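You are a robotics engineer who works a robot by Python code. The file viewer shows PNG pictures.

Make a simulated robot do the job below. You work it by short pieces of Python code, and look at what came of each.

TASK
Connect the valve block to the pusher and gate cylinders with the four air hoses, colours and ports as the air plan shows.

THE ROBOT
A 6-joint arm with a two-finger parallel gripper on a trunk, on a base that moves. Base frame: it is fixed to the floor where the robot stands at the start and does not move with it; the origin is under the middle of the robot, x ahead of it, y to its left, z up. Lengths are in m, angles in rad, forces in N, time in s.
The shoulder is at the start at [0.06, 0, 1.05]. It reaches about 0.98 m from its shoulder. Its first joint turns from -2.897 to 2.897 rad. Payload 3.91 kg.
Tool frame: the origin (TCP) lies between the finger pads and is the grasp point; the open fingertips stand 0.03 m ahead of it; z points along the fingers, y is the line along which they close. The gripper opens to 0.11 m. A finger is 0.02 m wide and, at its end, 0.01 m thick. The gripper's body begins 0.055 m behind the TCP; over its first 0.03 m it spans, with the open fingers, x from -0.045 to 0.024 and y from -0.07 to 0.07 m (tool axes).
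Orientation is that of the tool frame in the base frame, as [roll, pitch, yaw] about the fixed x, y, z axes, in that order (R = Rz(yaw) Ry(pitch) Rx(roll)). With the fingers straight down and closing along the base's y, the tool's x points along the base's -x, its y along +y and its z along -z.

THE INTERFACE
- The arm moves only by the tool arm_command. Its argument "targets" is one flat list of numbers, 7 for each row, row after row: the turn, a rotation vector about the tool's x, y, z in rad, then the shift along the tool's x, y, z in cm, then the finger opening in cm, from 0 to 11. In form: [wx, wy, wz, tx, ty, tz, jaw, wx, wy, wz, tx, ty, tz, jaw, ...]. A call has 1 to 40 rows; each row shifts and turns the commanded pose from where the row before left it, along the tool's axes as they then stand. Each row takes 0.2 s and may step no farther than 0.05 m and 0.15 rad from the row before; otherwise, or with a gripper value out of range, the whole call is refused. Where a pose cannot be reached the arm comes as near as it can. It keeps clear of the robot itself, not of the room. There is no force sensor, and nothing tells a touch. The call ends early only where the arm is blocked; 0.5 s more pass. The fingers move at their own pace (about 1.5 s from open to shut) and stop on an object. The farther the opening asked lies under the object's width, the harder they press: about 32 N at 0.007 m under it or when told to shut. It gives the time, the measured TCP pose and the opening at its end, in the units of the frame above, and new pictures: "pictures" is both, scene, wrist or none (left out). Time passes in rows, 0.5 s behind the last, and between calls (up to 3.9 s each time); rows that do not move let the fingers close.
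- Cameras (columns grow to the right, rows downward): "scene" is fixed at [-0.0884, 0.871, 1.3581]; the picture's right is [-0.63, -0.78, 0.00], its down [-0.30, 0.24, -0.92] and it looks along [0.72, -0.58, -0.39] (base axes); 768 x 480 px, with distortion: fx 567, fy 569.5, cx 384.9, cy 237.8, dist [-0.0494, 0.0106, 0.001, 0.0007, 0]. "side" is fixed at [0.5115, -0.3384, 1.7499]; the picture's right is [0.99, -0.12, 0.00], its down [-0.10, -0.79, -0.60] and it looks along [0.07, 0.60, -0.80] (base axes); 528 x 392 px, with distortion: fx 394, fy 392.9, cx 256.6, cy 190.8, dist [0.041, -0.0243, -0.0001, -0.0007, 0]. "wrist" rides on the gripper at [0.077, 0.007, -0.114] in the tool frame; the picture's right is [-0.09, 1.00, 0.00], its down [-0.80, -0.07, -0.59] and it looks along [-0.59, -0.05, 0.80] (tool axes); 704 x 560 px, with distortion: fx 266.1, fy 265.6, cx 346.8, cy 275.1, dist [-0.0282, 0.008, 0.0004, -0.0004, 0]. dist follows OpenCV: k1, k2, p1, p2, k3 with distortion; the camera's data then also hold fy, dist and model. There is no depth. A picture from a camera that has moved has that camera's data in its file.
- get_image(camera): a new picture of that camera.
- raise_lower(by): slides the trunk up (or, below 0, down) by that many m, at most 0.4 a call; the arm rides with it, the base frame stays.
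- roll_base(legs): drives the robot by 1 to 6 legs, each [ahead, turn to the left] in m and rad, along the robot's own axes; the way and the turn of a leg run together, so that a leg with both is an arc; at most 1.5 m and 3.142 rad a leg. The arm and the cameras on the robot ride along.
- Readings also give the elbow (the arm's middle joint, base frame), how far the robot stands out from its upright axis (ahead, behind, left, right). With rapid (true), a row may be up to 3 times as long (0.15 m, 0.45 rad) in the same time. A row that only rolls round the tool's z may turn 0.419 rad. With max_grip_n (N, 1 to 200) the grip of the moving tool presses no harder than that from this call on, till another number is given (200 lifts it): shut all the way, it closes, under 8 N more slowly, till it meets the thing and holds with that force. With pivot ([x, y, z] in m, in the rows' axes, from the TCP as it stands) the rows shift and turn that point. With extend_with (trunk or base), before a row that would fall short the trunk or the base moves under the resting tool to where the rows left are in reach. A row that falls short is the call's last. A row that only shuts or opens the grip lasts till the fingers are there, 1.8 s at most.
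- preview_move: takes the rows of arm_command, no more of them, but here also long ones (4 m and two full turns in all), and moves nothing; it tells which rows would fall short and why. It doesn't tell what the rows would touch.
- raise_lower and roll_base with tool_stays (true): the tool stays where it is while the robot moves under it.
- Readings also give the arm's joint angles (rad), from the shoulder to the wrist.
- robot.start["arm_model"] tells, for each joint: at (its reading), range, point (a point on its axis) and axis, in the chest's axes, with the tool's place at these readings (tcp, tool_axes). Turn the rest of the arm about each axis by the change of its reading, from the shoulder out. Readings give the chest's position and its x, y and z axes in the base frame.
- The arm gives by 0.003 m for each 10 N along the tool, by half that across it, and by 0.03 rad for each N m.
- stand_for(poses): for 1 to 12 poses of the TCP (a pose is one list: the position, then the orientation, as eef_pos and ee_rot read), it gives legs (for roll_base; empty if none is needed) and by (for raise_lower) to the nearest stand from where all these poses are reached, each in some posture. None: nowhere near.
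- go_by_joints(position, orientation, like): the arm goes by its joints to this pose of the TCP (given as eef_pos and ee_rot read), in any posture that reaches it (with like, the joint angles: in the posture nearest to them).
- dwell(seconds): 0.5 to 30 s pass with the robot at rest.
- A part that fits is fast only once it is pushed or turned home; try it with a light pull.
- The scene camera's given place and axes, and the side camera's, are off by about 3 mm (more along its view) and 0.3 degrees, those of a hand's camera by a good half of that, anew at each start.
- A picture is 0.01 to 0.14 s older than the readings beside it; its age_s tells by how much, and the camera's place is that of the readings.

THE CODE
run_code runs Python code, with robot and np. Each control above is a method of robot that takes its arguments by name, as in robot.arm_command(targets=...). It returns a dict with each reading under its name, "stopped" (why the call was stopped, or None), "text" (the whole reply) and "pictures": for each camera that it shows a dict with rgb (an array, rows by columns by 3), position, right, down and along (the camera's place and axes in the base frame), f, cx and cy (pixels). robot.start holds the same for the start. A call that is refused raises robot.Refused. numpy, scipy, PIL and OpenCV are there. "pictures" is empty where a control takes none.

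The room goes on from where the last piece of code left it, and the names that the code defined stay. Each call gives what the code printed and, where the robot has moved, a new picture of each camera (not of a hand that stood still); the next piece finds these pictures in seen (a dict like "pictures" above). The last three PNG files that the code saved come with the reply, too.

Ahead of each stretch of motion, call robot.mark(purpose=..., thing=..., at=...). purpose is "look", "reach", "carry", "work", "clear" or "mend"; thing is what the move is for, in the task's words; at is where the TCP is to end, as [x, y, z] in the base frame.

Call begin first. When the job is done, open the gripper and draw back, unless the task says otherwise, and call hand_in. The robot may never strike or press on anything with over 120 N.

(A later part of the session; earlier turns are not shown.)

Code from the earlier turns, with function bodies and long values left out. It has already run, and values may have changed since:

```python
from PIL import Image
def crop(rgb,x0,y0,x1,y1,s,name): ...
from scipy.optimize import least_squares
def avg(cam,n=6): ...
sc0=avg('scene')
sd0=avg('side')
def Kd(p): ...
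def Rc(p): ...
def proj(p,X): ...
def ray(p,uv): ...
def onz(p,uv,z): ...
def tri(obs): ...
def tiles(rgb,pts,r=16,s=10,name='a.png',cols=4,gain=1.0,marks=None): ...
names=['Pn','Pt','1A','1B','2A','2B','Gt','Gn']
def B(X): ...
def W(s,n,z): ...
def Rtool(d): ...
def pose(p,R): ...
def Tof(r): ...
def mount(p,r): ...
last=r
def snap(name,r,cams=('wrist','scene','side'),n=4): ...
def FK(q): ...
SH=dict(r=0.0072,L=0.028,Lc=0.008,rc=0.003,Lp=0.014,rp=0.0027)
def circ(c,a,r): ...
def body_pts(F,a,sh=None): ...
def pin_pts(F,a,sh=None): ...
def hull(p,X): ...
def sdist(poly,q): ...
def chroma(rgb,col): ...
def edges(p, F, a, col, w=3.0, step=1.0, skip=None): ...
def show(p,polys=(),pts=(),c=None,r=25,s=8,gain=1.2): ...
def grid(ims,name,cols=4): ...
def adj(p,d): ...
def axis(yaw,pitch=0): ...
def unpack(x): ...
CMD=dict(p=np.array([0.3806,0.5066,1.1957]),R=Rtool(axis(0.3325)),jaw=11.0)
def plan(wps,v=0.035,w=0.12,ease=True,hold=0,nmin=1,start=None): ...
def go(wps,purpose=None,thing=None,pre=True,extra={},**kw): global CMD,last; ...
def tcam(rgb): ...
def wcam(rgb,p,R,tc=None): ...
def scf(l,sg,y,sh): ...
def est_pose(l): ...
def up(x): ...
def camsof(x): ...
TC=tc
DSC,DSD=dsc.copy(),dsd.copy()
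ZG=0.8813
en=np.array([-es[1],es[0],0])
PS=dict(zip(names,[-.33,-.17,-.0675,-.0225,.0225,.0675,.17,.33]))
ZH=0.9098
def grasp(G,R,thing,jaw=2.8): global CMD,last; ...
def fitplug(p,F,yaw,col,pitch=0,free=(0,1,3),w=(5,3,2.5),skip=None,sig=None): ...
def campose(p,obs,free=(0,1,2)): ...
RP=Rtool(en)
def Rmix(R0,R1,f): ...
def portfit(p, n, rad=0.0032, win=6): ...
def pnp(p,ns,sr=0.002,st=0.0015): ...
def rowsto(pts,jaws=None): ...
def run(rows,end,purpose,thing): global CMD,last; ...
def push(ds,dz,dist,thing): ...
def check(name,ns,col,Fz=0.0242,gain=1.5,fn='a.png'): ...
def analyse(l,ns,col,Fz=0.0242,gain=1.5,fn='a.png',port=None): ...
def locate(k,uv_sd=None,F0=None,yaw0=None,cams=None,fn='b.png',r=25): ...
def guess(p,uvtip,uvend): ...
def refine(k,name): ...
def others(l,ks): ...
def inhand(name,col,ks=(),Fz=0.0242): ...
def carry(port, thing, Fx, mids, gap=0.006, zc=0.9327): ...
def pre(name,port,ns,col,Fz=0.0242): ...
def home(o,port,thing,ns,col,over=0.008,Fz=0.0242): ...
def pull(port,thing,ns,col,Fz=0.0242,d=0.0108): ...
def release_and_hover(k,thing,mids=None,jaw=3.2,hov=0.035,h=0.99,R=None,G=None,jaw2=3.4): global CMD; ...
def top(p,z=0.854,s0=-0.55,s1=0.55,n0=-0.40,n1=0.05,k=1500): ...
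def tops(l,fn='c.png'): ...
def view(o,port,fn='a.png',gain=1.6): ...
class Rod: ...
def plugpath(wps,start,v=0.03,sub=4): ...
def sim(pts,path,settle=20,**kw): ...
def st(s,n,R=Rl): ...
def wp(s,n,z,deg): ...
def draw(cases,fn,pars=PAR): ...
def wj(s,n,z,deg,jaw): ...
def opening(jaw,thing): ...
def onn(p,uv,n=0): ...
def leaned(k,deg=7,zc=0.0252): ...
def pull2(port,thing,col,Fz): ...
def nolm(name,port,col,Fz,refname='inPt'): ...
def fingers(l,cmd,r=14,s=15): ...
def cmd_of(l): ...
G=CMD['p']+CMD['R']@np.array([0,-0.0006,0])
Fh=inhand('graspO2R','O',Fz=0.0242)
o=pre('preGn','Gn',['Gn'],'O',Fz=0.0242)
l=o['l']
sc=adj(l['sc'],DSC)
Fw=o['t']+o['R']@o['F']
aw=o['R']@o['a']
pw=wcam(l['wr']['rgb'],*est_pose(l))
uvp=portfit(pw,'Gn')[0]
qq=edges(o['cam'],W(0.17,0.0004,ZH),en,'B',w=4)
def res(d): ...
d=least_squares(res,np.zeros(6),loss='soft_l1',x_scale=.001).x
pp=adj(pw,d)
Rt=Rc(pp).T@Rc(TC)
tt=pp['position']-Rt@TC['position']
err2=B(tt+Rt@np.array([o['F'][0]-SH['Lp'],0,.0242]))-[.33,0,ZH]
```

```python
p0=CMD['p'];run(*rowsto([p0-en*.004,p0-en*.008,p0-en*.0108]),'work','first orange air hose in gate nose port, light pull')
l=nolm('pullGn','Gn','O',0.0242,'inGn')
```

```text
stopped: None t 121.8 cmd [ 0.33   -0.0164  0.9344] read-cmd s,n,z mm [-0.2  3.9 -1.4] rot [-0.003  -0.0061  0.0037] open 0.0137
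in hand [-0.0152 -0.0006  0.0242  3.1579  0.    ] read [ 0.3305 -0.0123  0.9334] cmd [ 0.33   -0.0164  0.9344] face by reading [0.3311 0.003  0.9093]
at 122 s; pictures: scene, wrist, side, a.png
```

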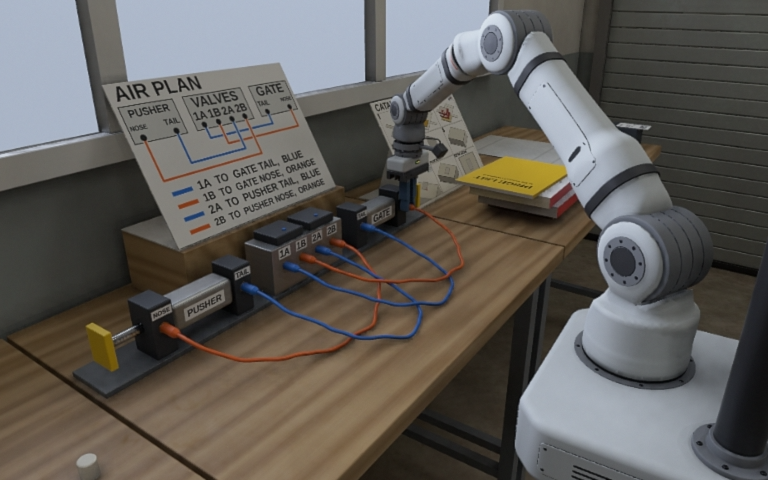

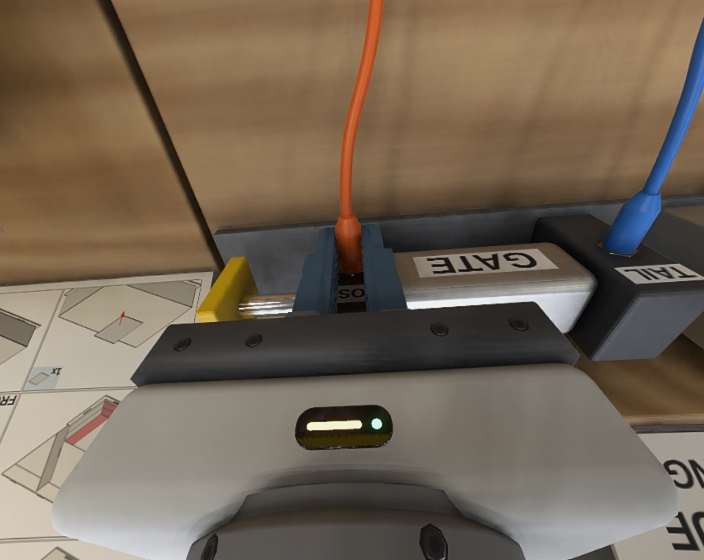

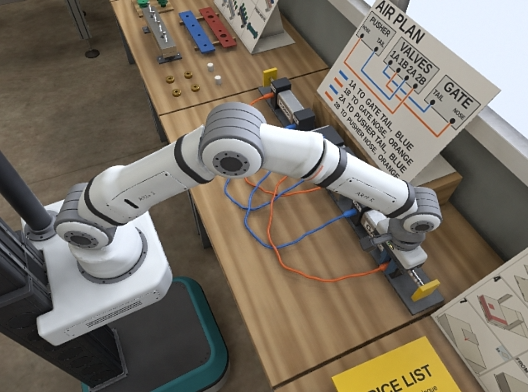

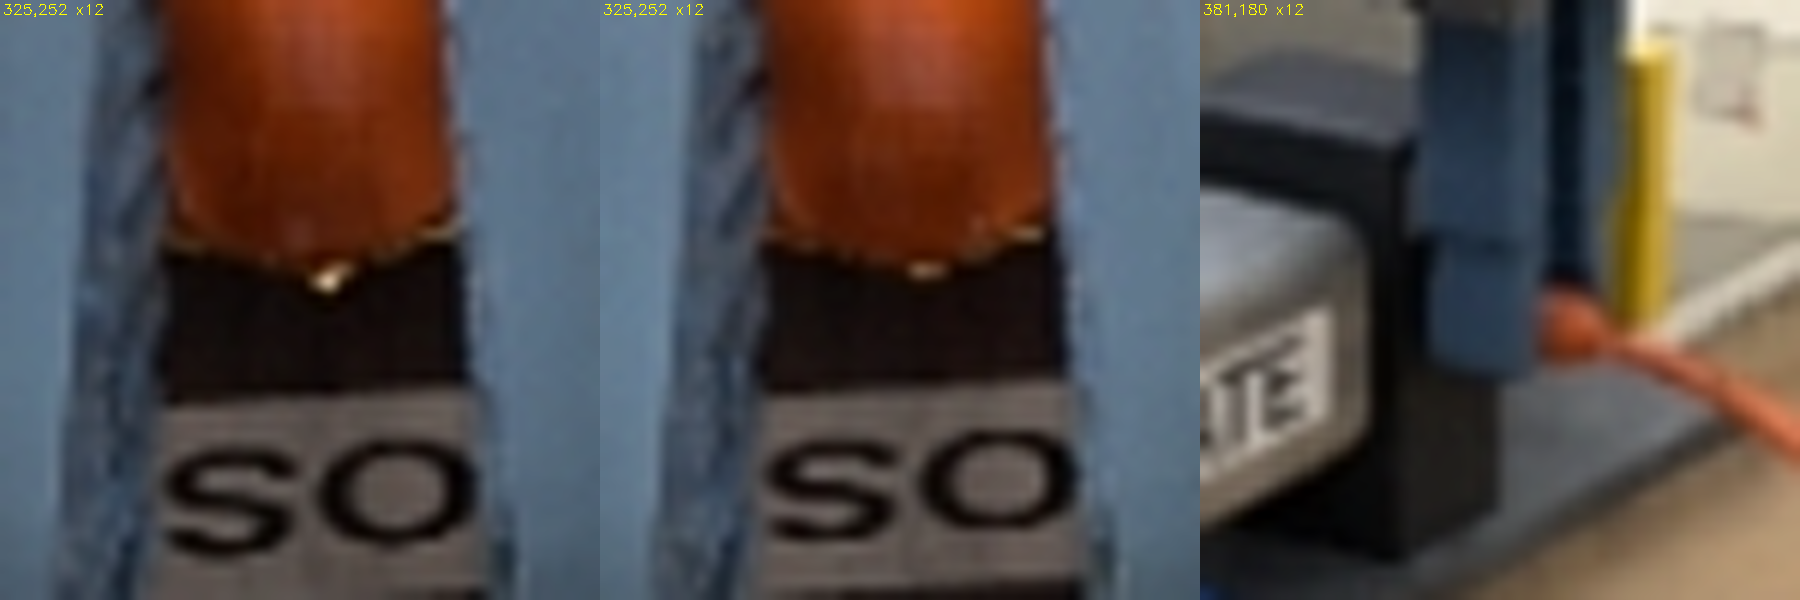

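```python
opening(3.2,'first orange air hose in gate nose port')
b0=B(CMD['p'])
r=go([(W(b0[0],b0[1]-0.008,0.97),RP,3.4),(W(0.29,-0.17,1.10),RP,9.0)],'clear','air hoses, hand clear',v=0.04)
l=snap('end',last);sc=adj(l['sc'],DSC);sd=adj(l['sd'],DSD)
ims=[]
for n,c in zip(names,'OBBOBOBO'):
    F=W(PS[n],0.0004,ZH);ims.append(show(sc,[hull(sc,body_pts(F,en))],[],proj(sc,F-en*.015)[0],r=20,s=10,gain=1.7))
grid(ims,'a.png',4)
crop(l['sc']['rgb'],60,40,520,420,3,'b.png')
d0=np.abs(l['sd']['rgb'].astype(int)-sd0['rgb']).max(2);d1=np.abs(l['sc']['rgb'].astype(int)-sc0['rgb']).max(2)
Image.fromarray(np.clip(np.hstack([d1,np.pad(d0,((0,88),(0,0)))])*4,0,255).astype(np.uint8)).save('c.png')
```

```text
stopped: None t 122.6 cmd [ 0.33   -0.0164  0.9344] read-cmd s,n,z mm [-0.3 -1.1  1. ] rot [-0.003  -0.0061  0.0037] open 0.0317
preview: every row is in reach
8 rows; stopped: None t 124.6 cmd [0.6971 0.0272 1.1   ] read-cmd mm [-2.1538  0.8023  0.5   ] rot [ 0.0033 -0.0021  0.0017] open 0.0903 q [0.602, 0.272, 0.0, 1.73, 0.002, 1.138, -0.56] chest z 1.0505
at 125 s; pictures: scene, wrist, side, a.png, b.png, c.png
```

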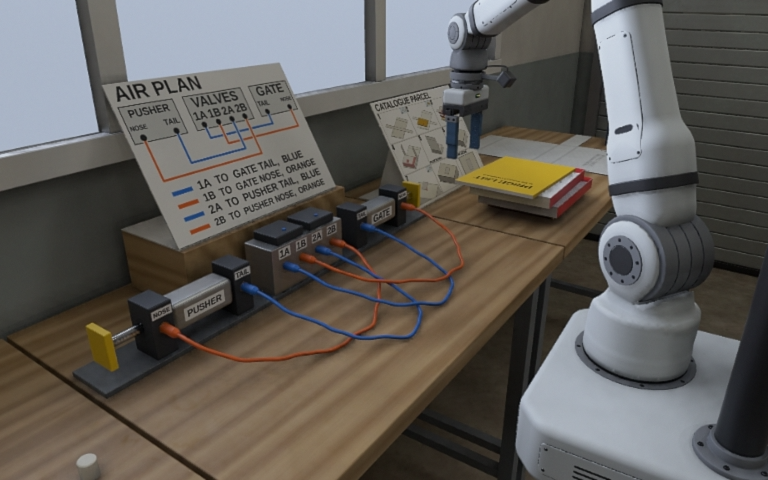

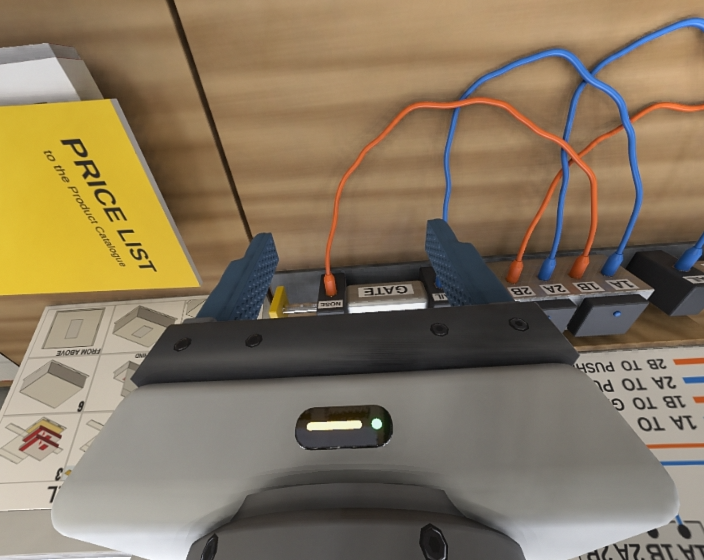

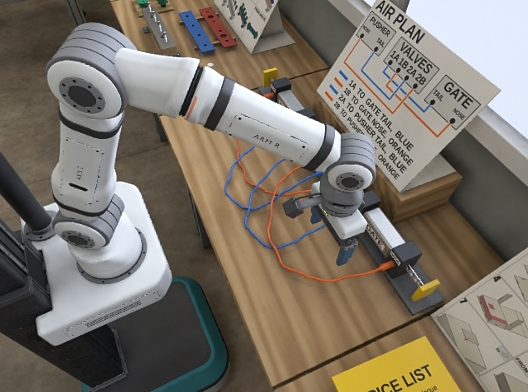

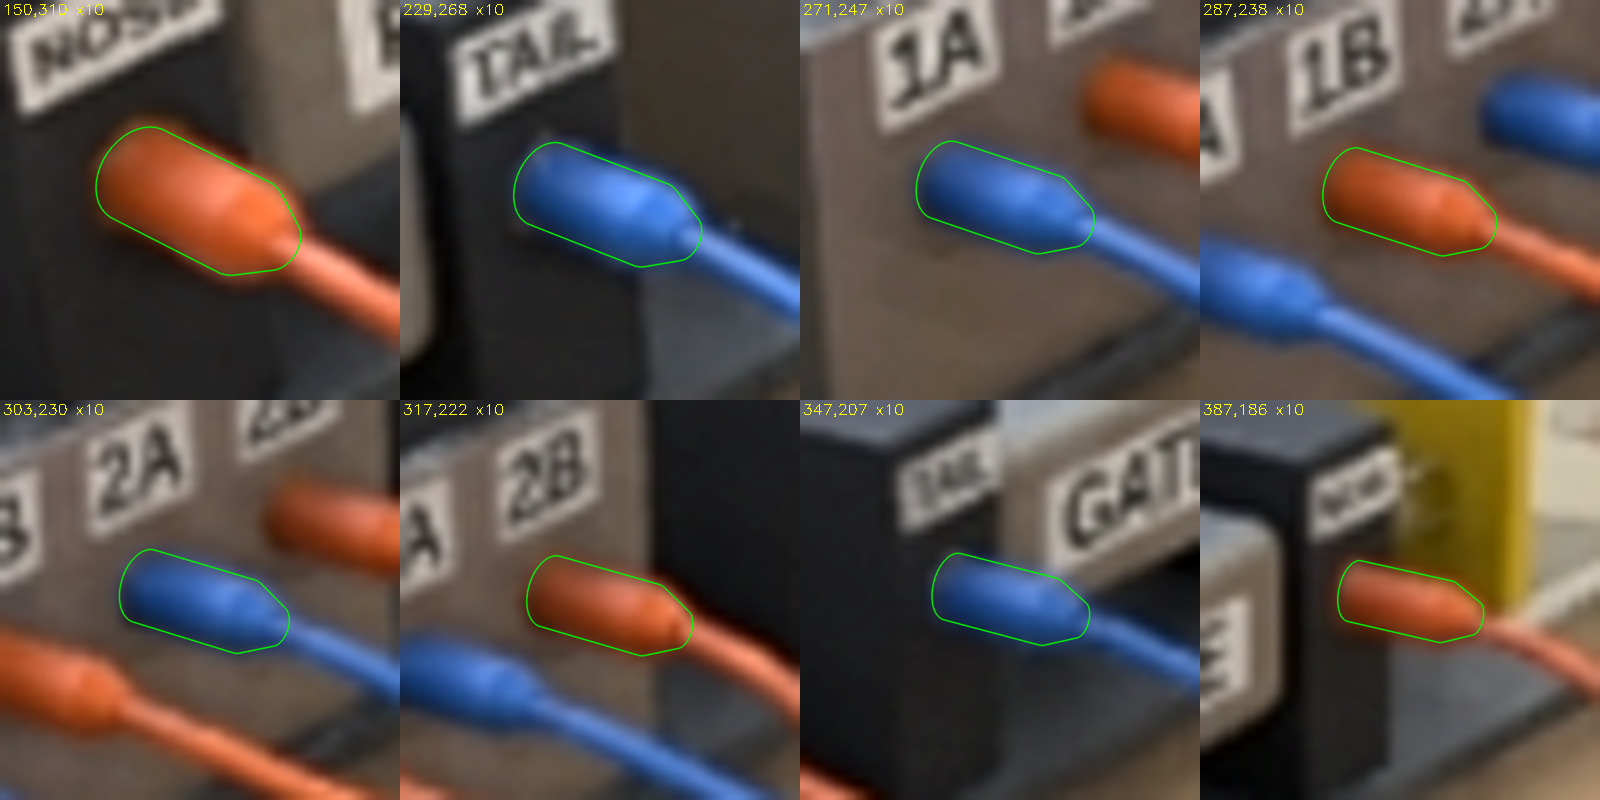

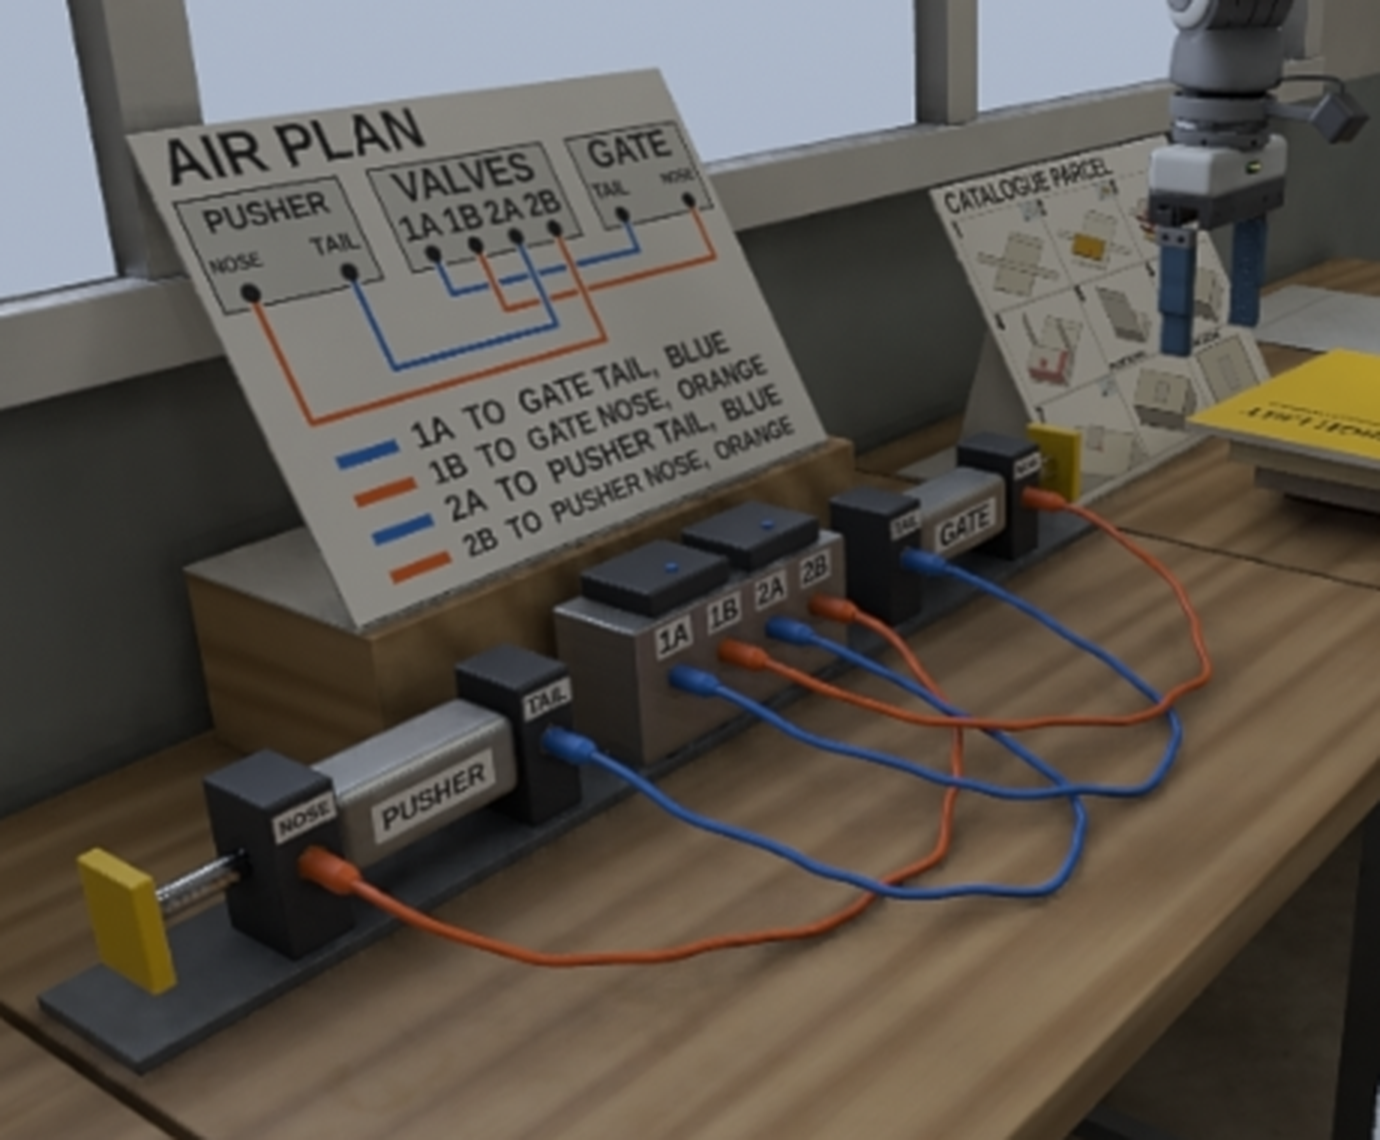

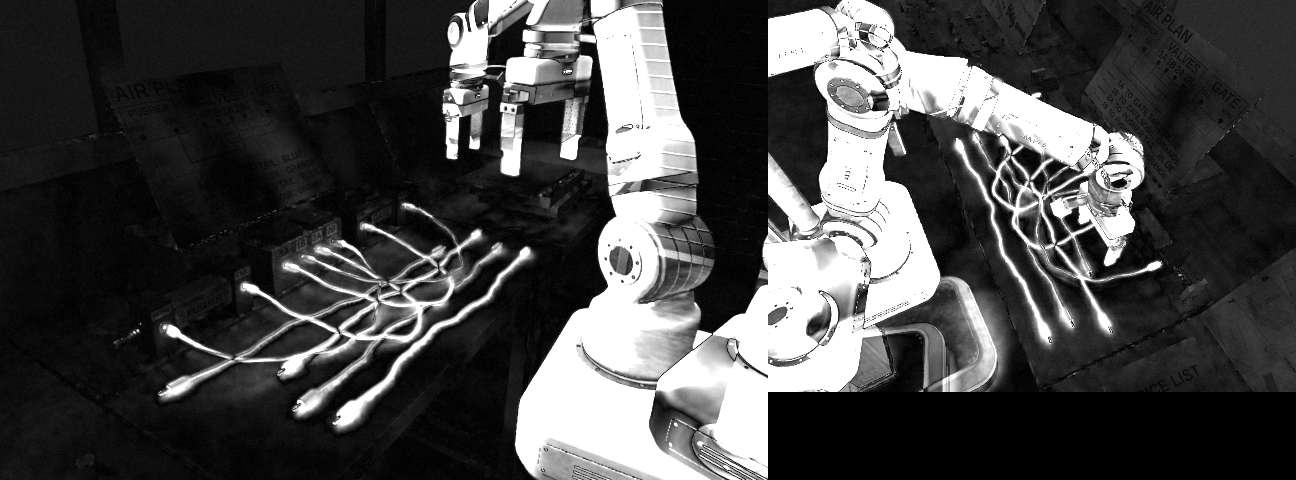

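Request:
hand_in()

```text
Handed in.
```

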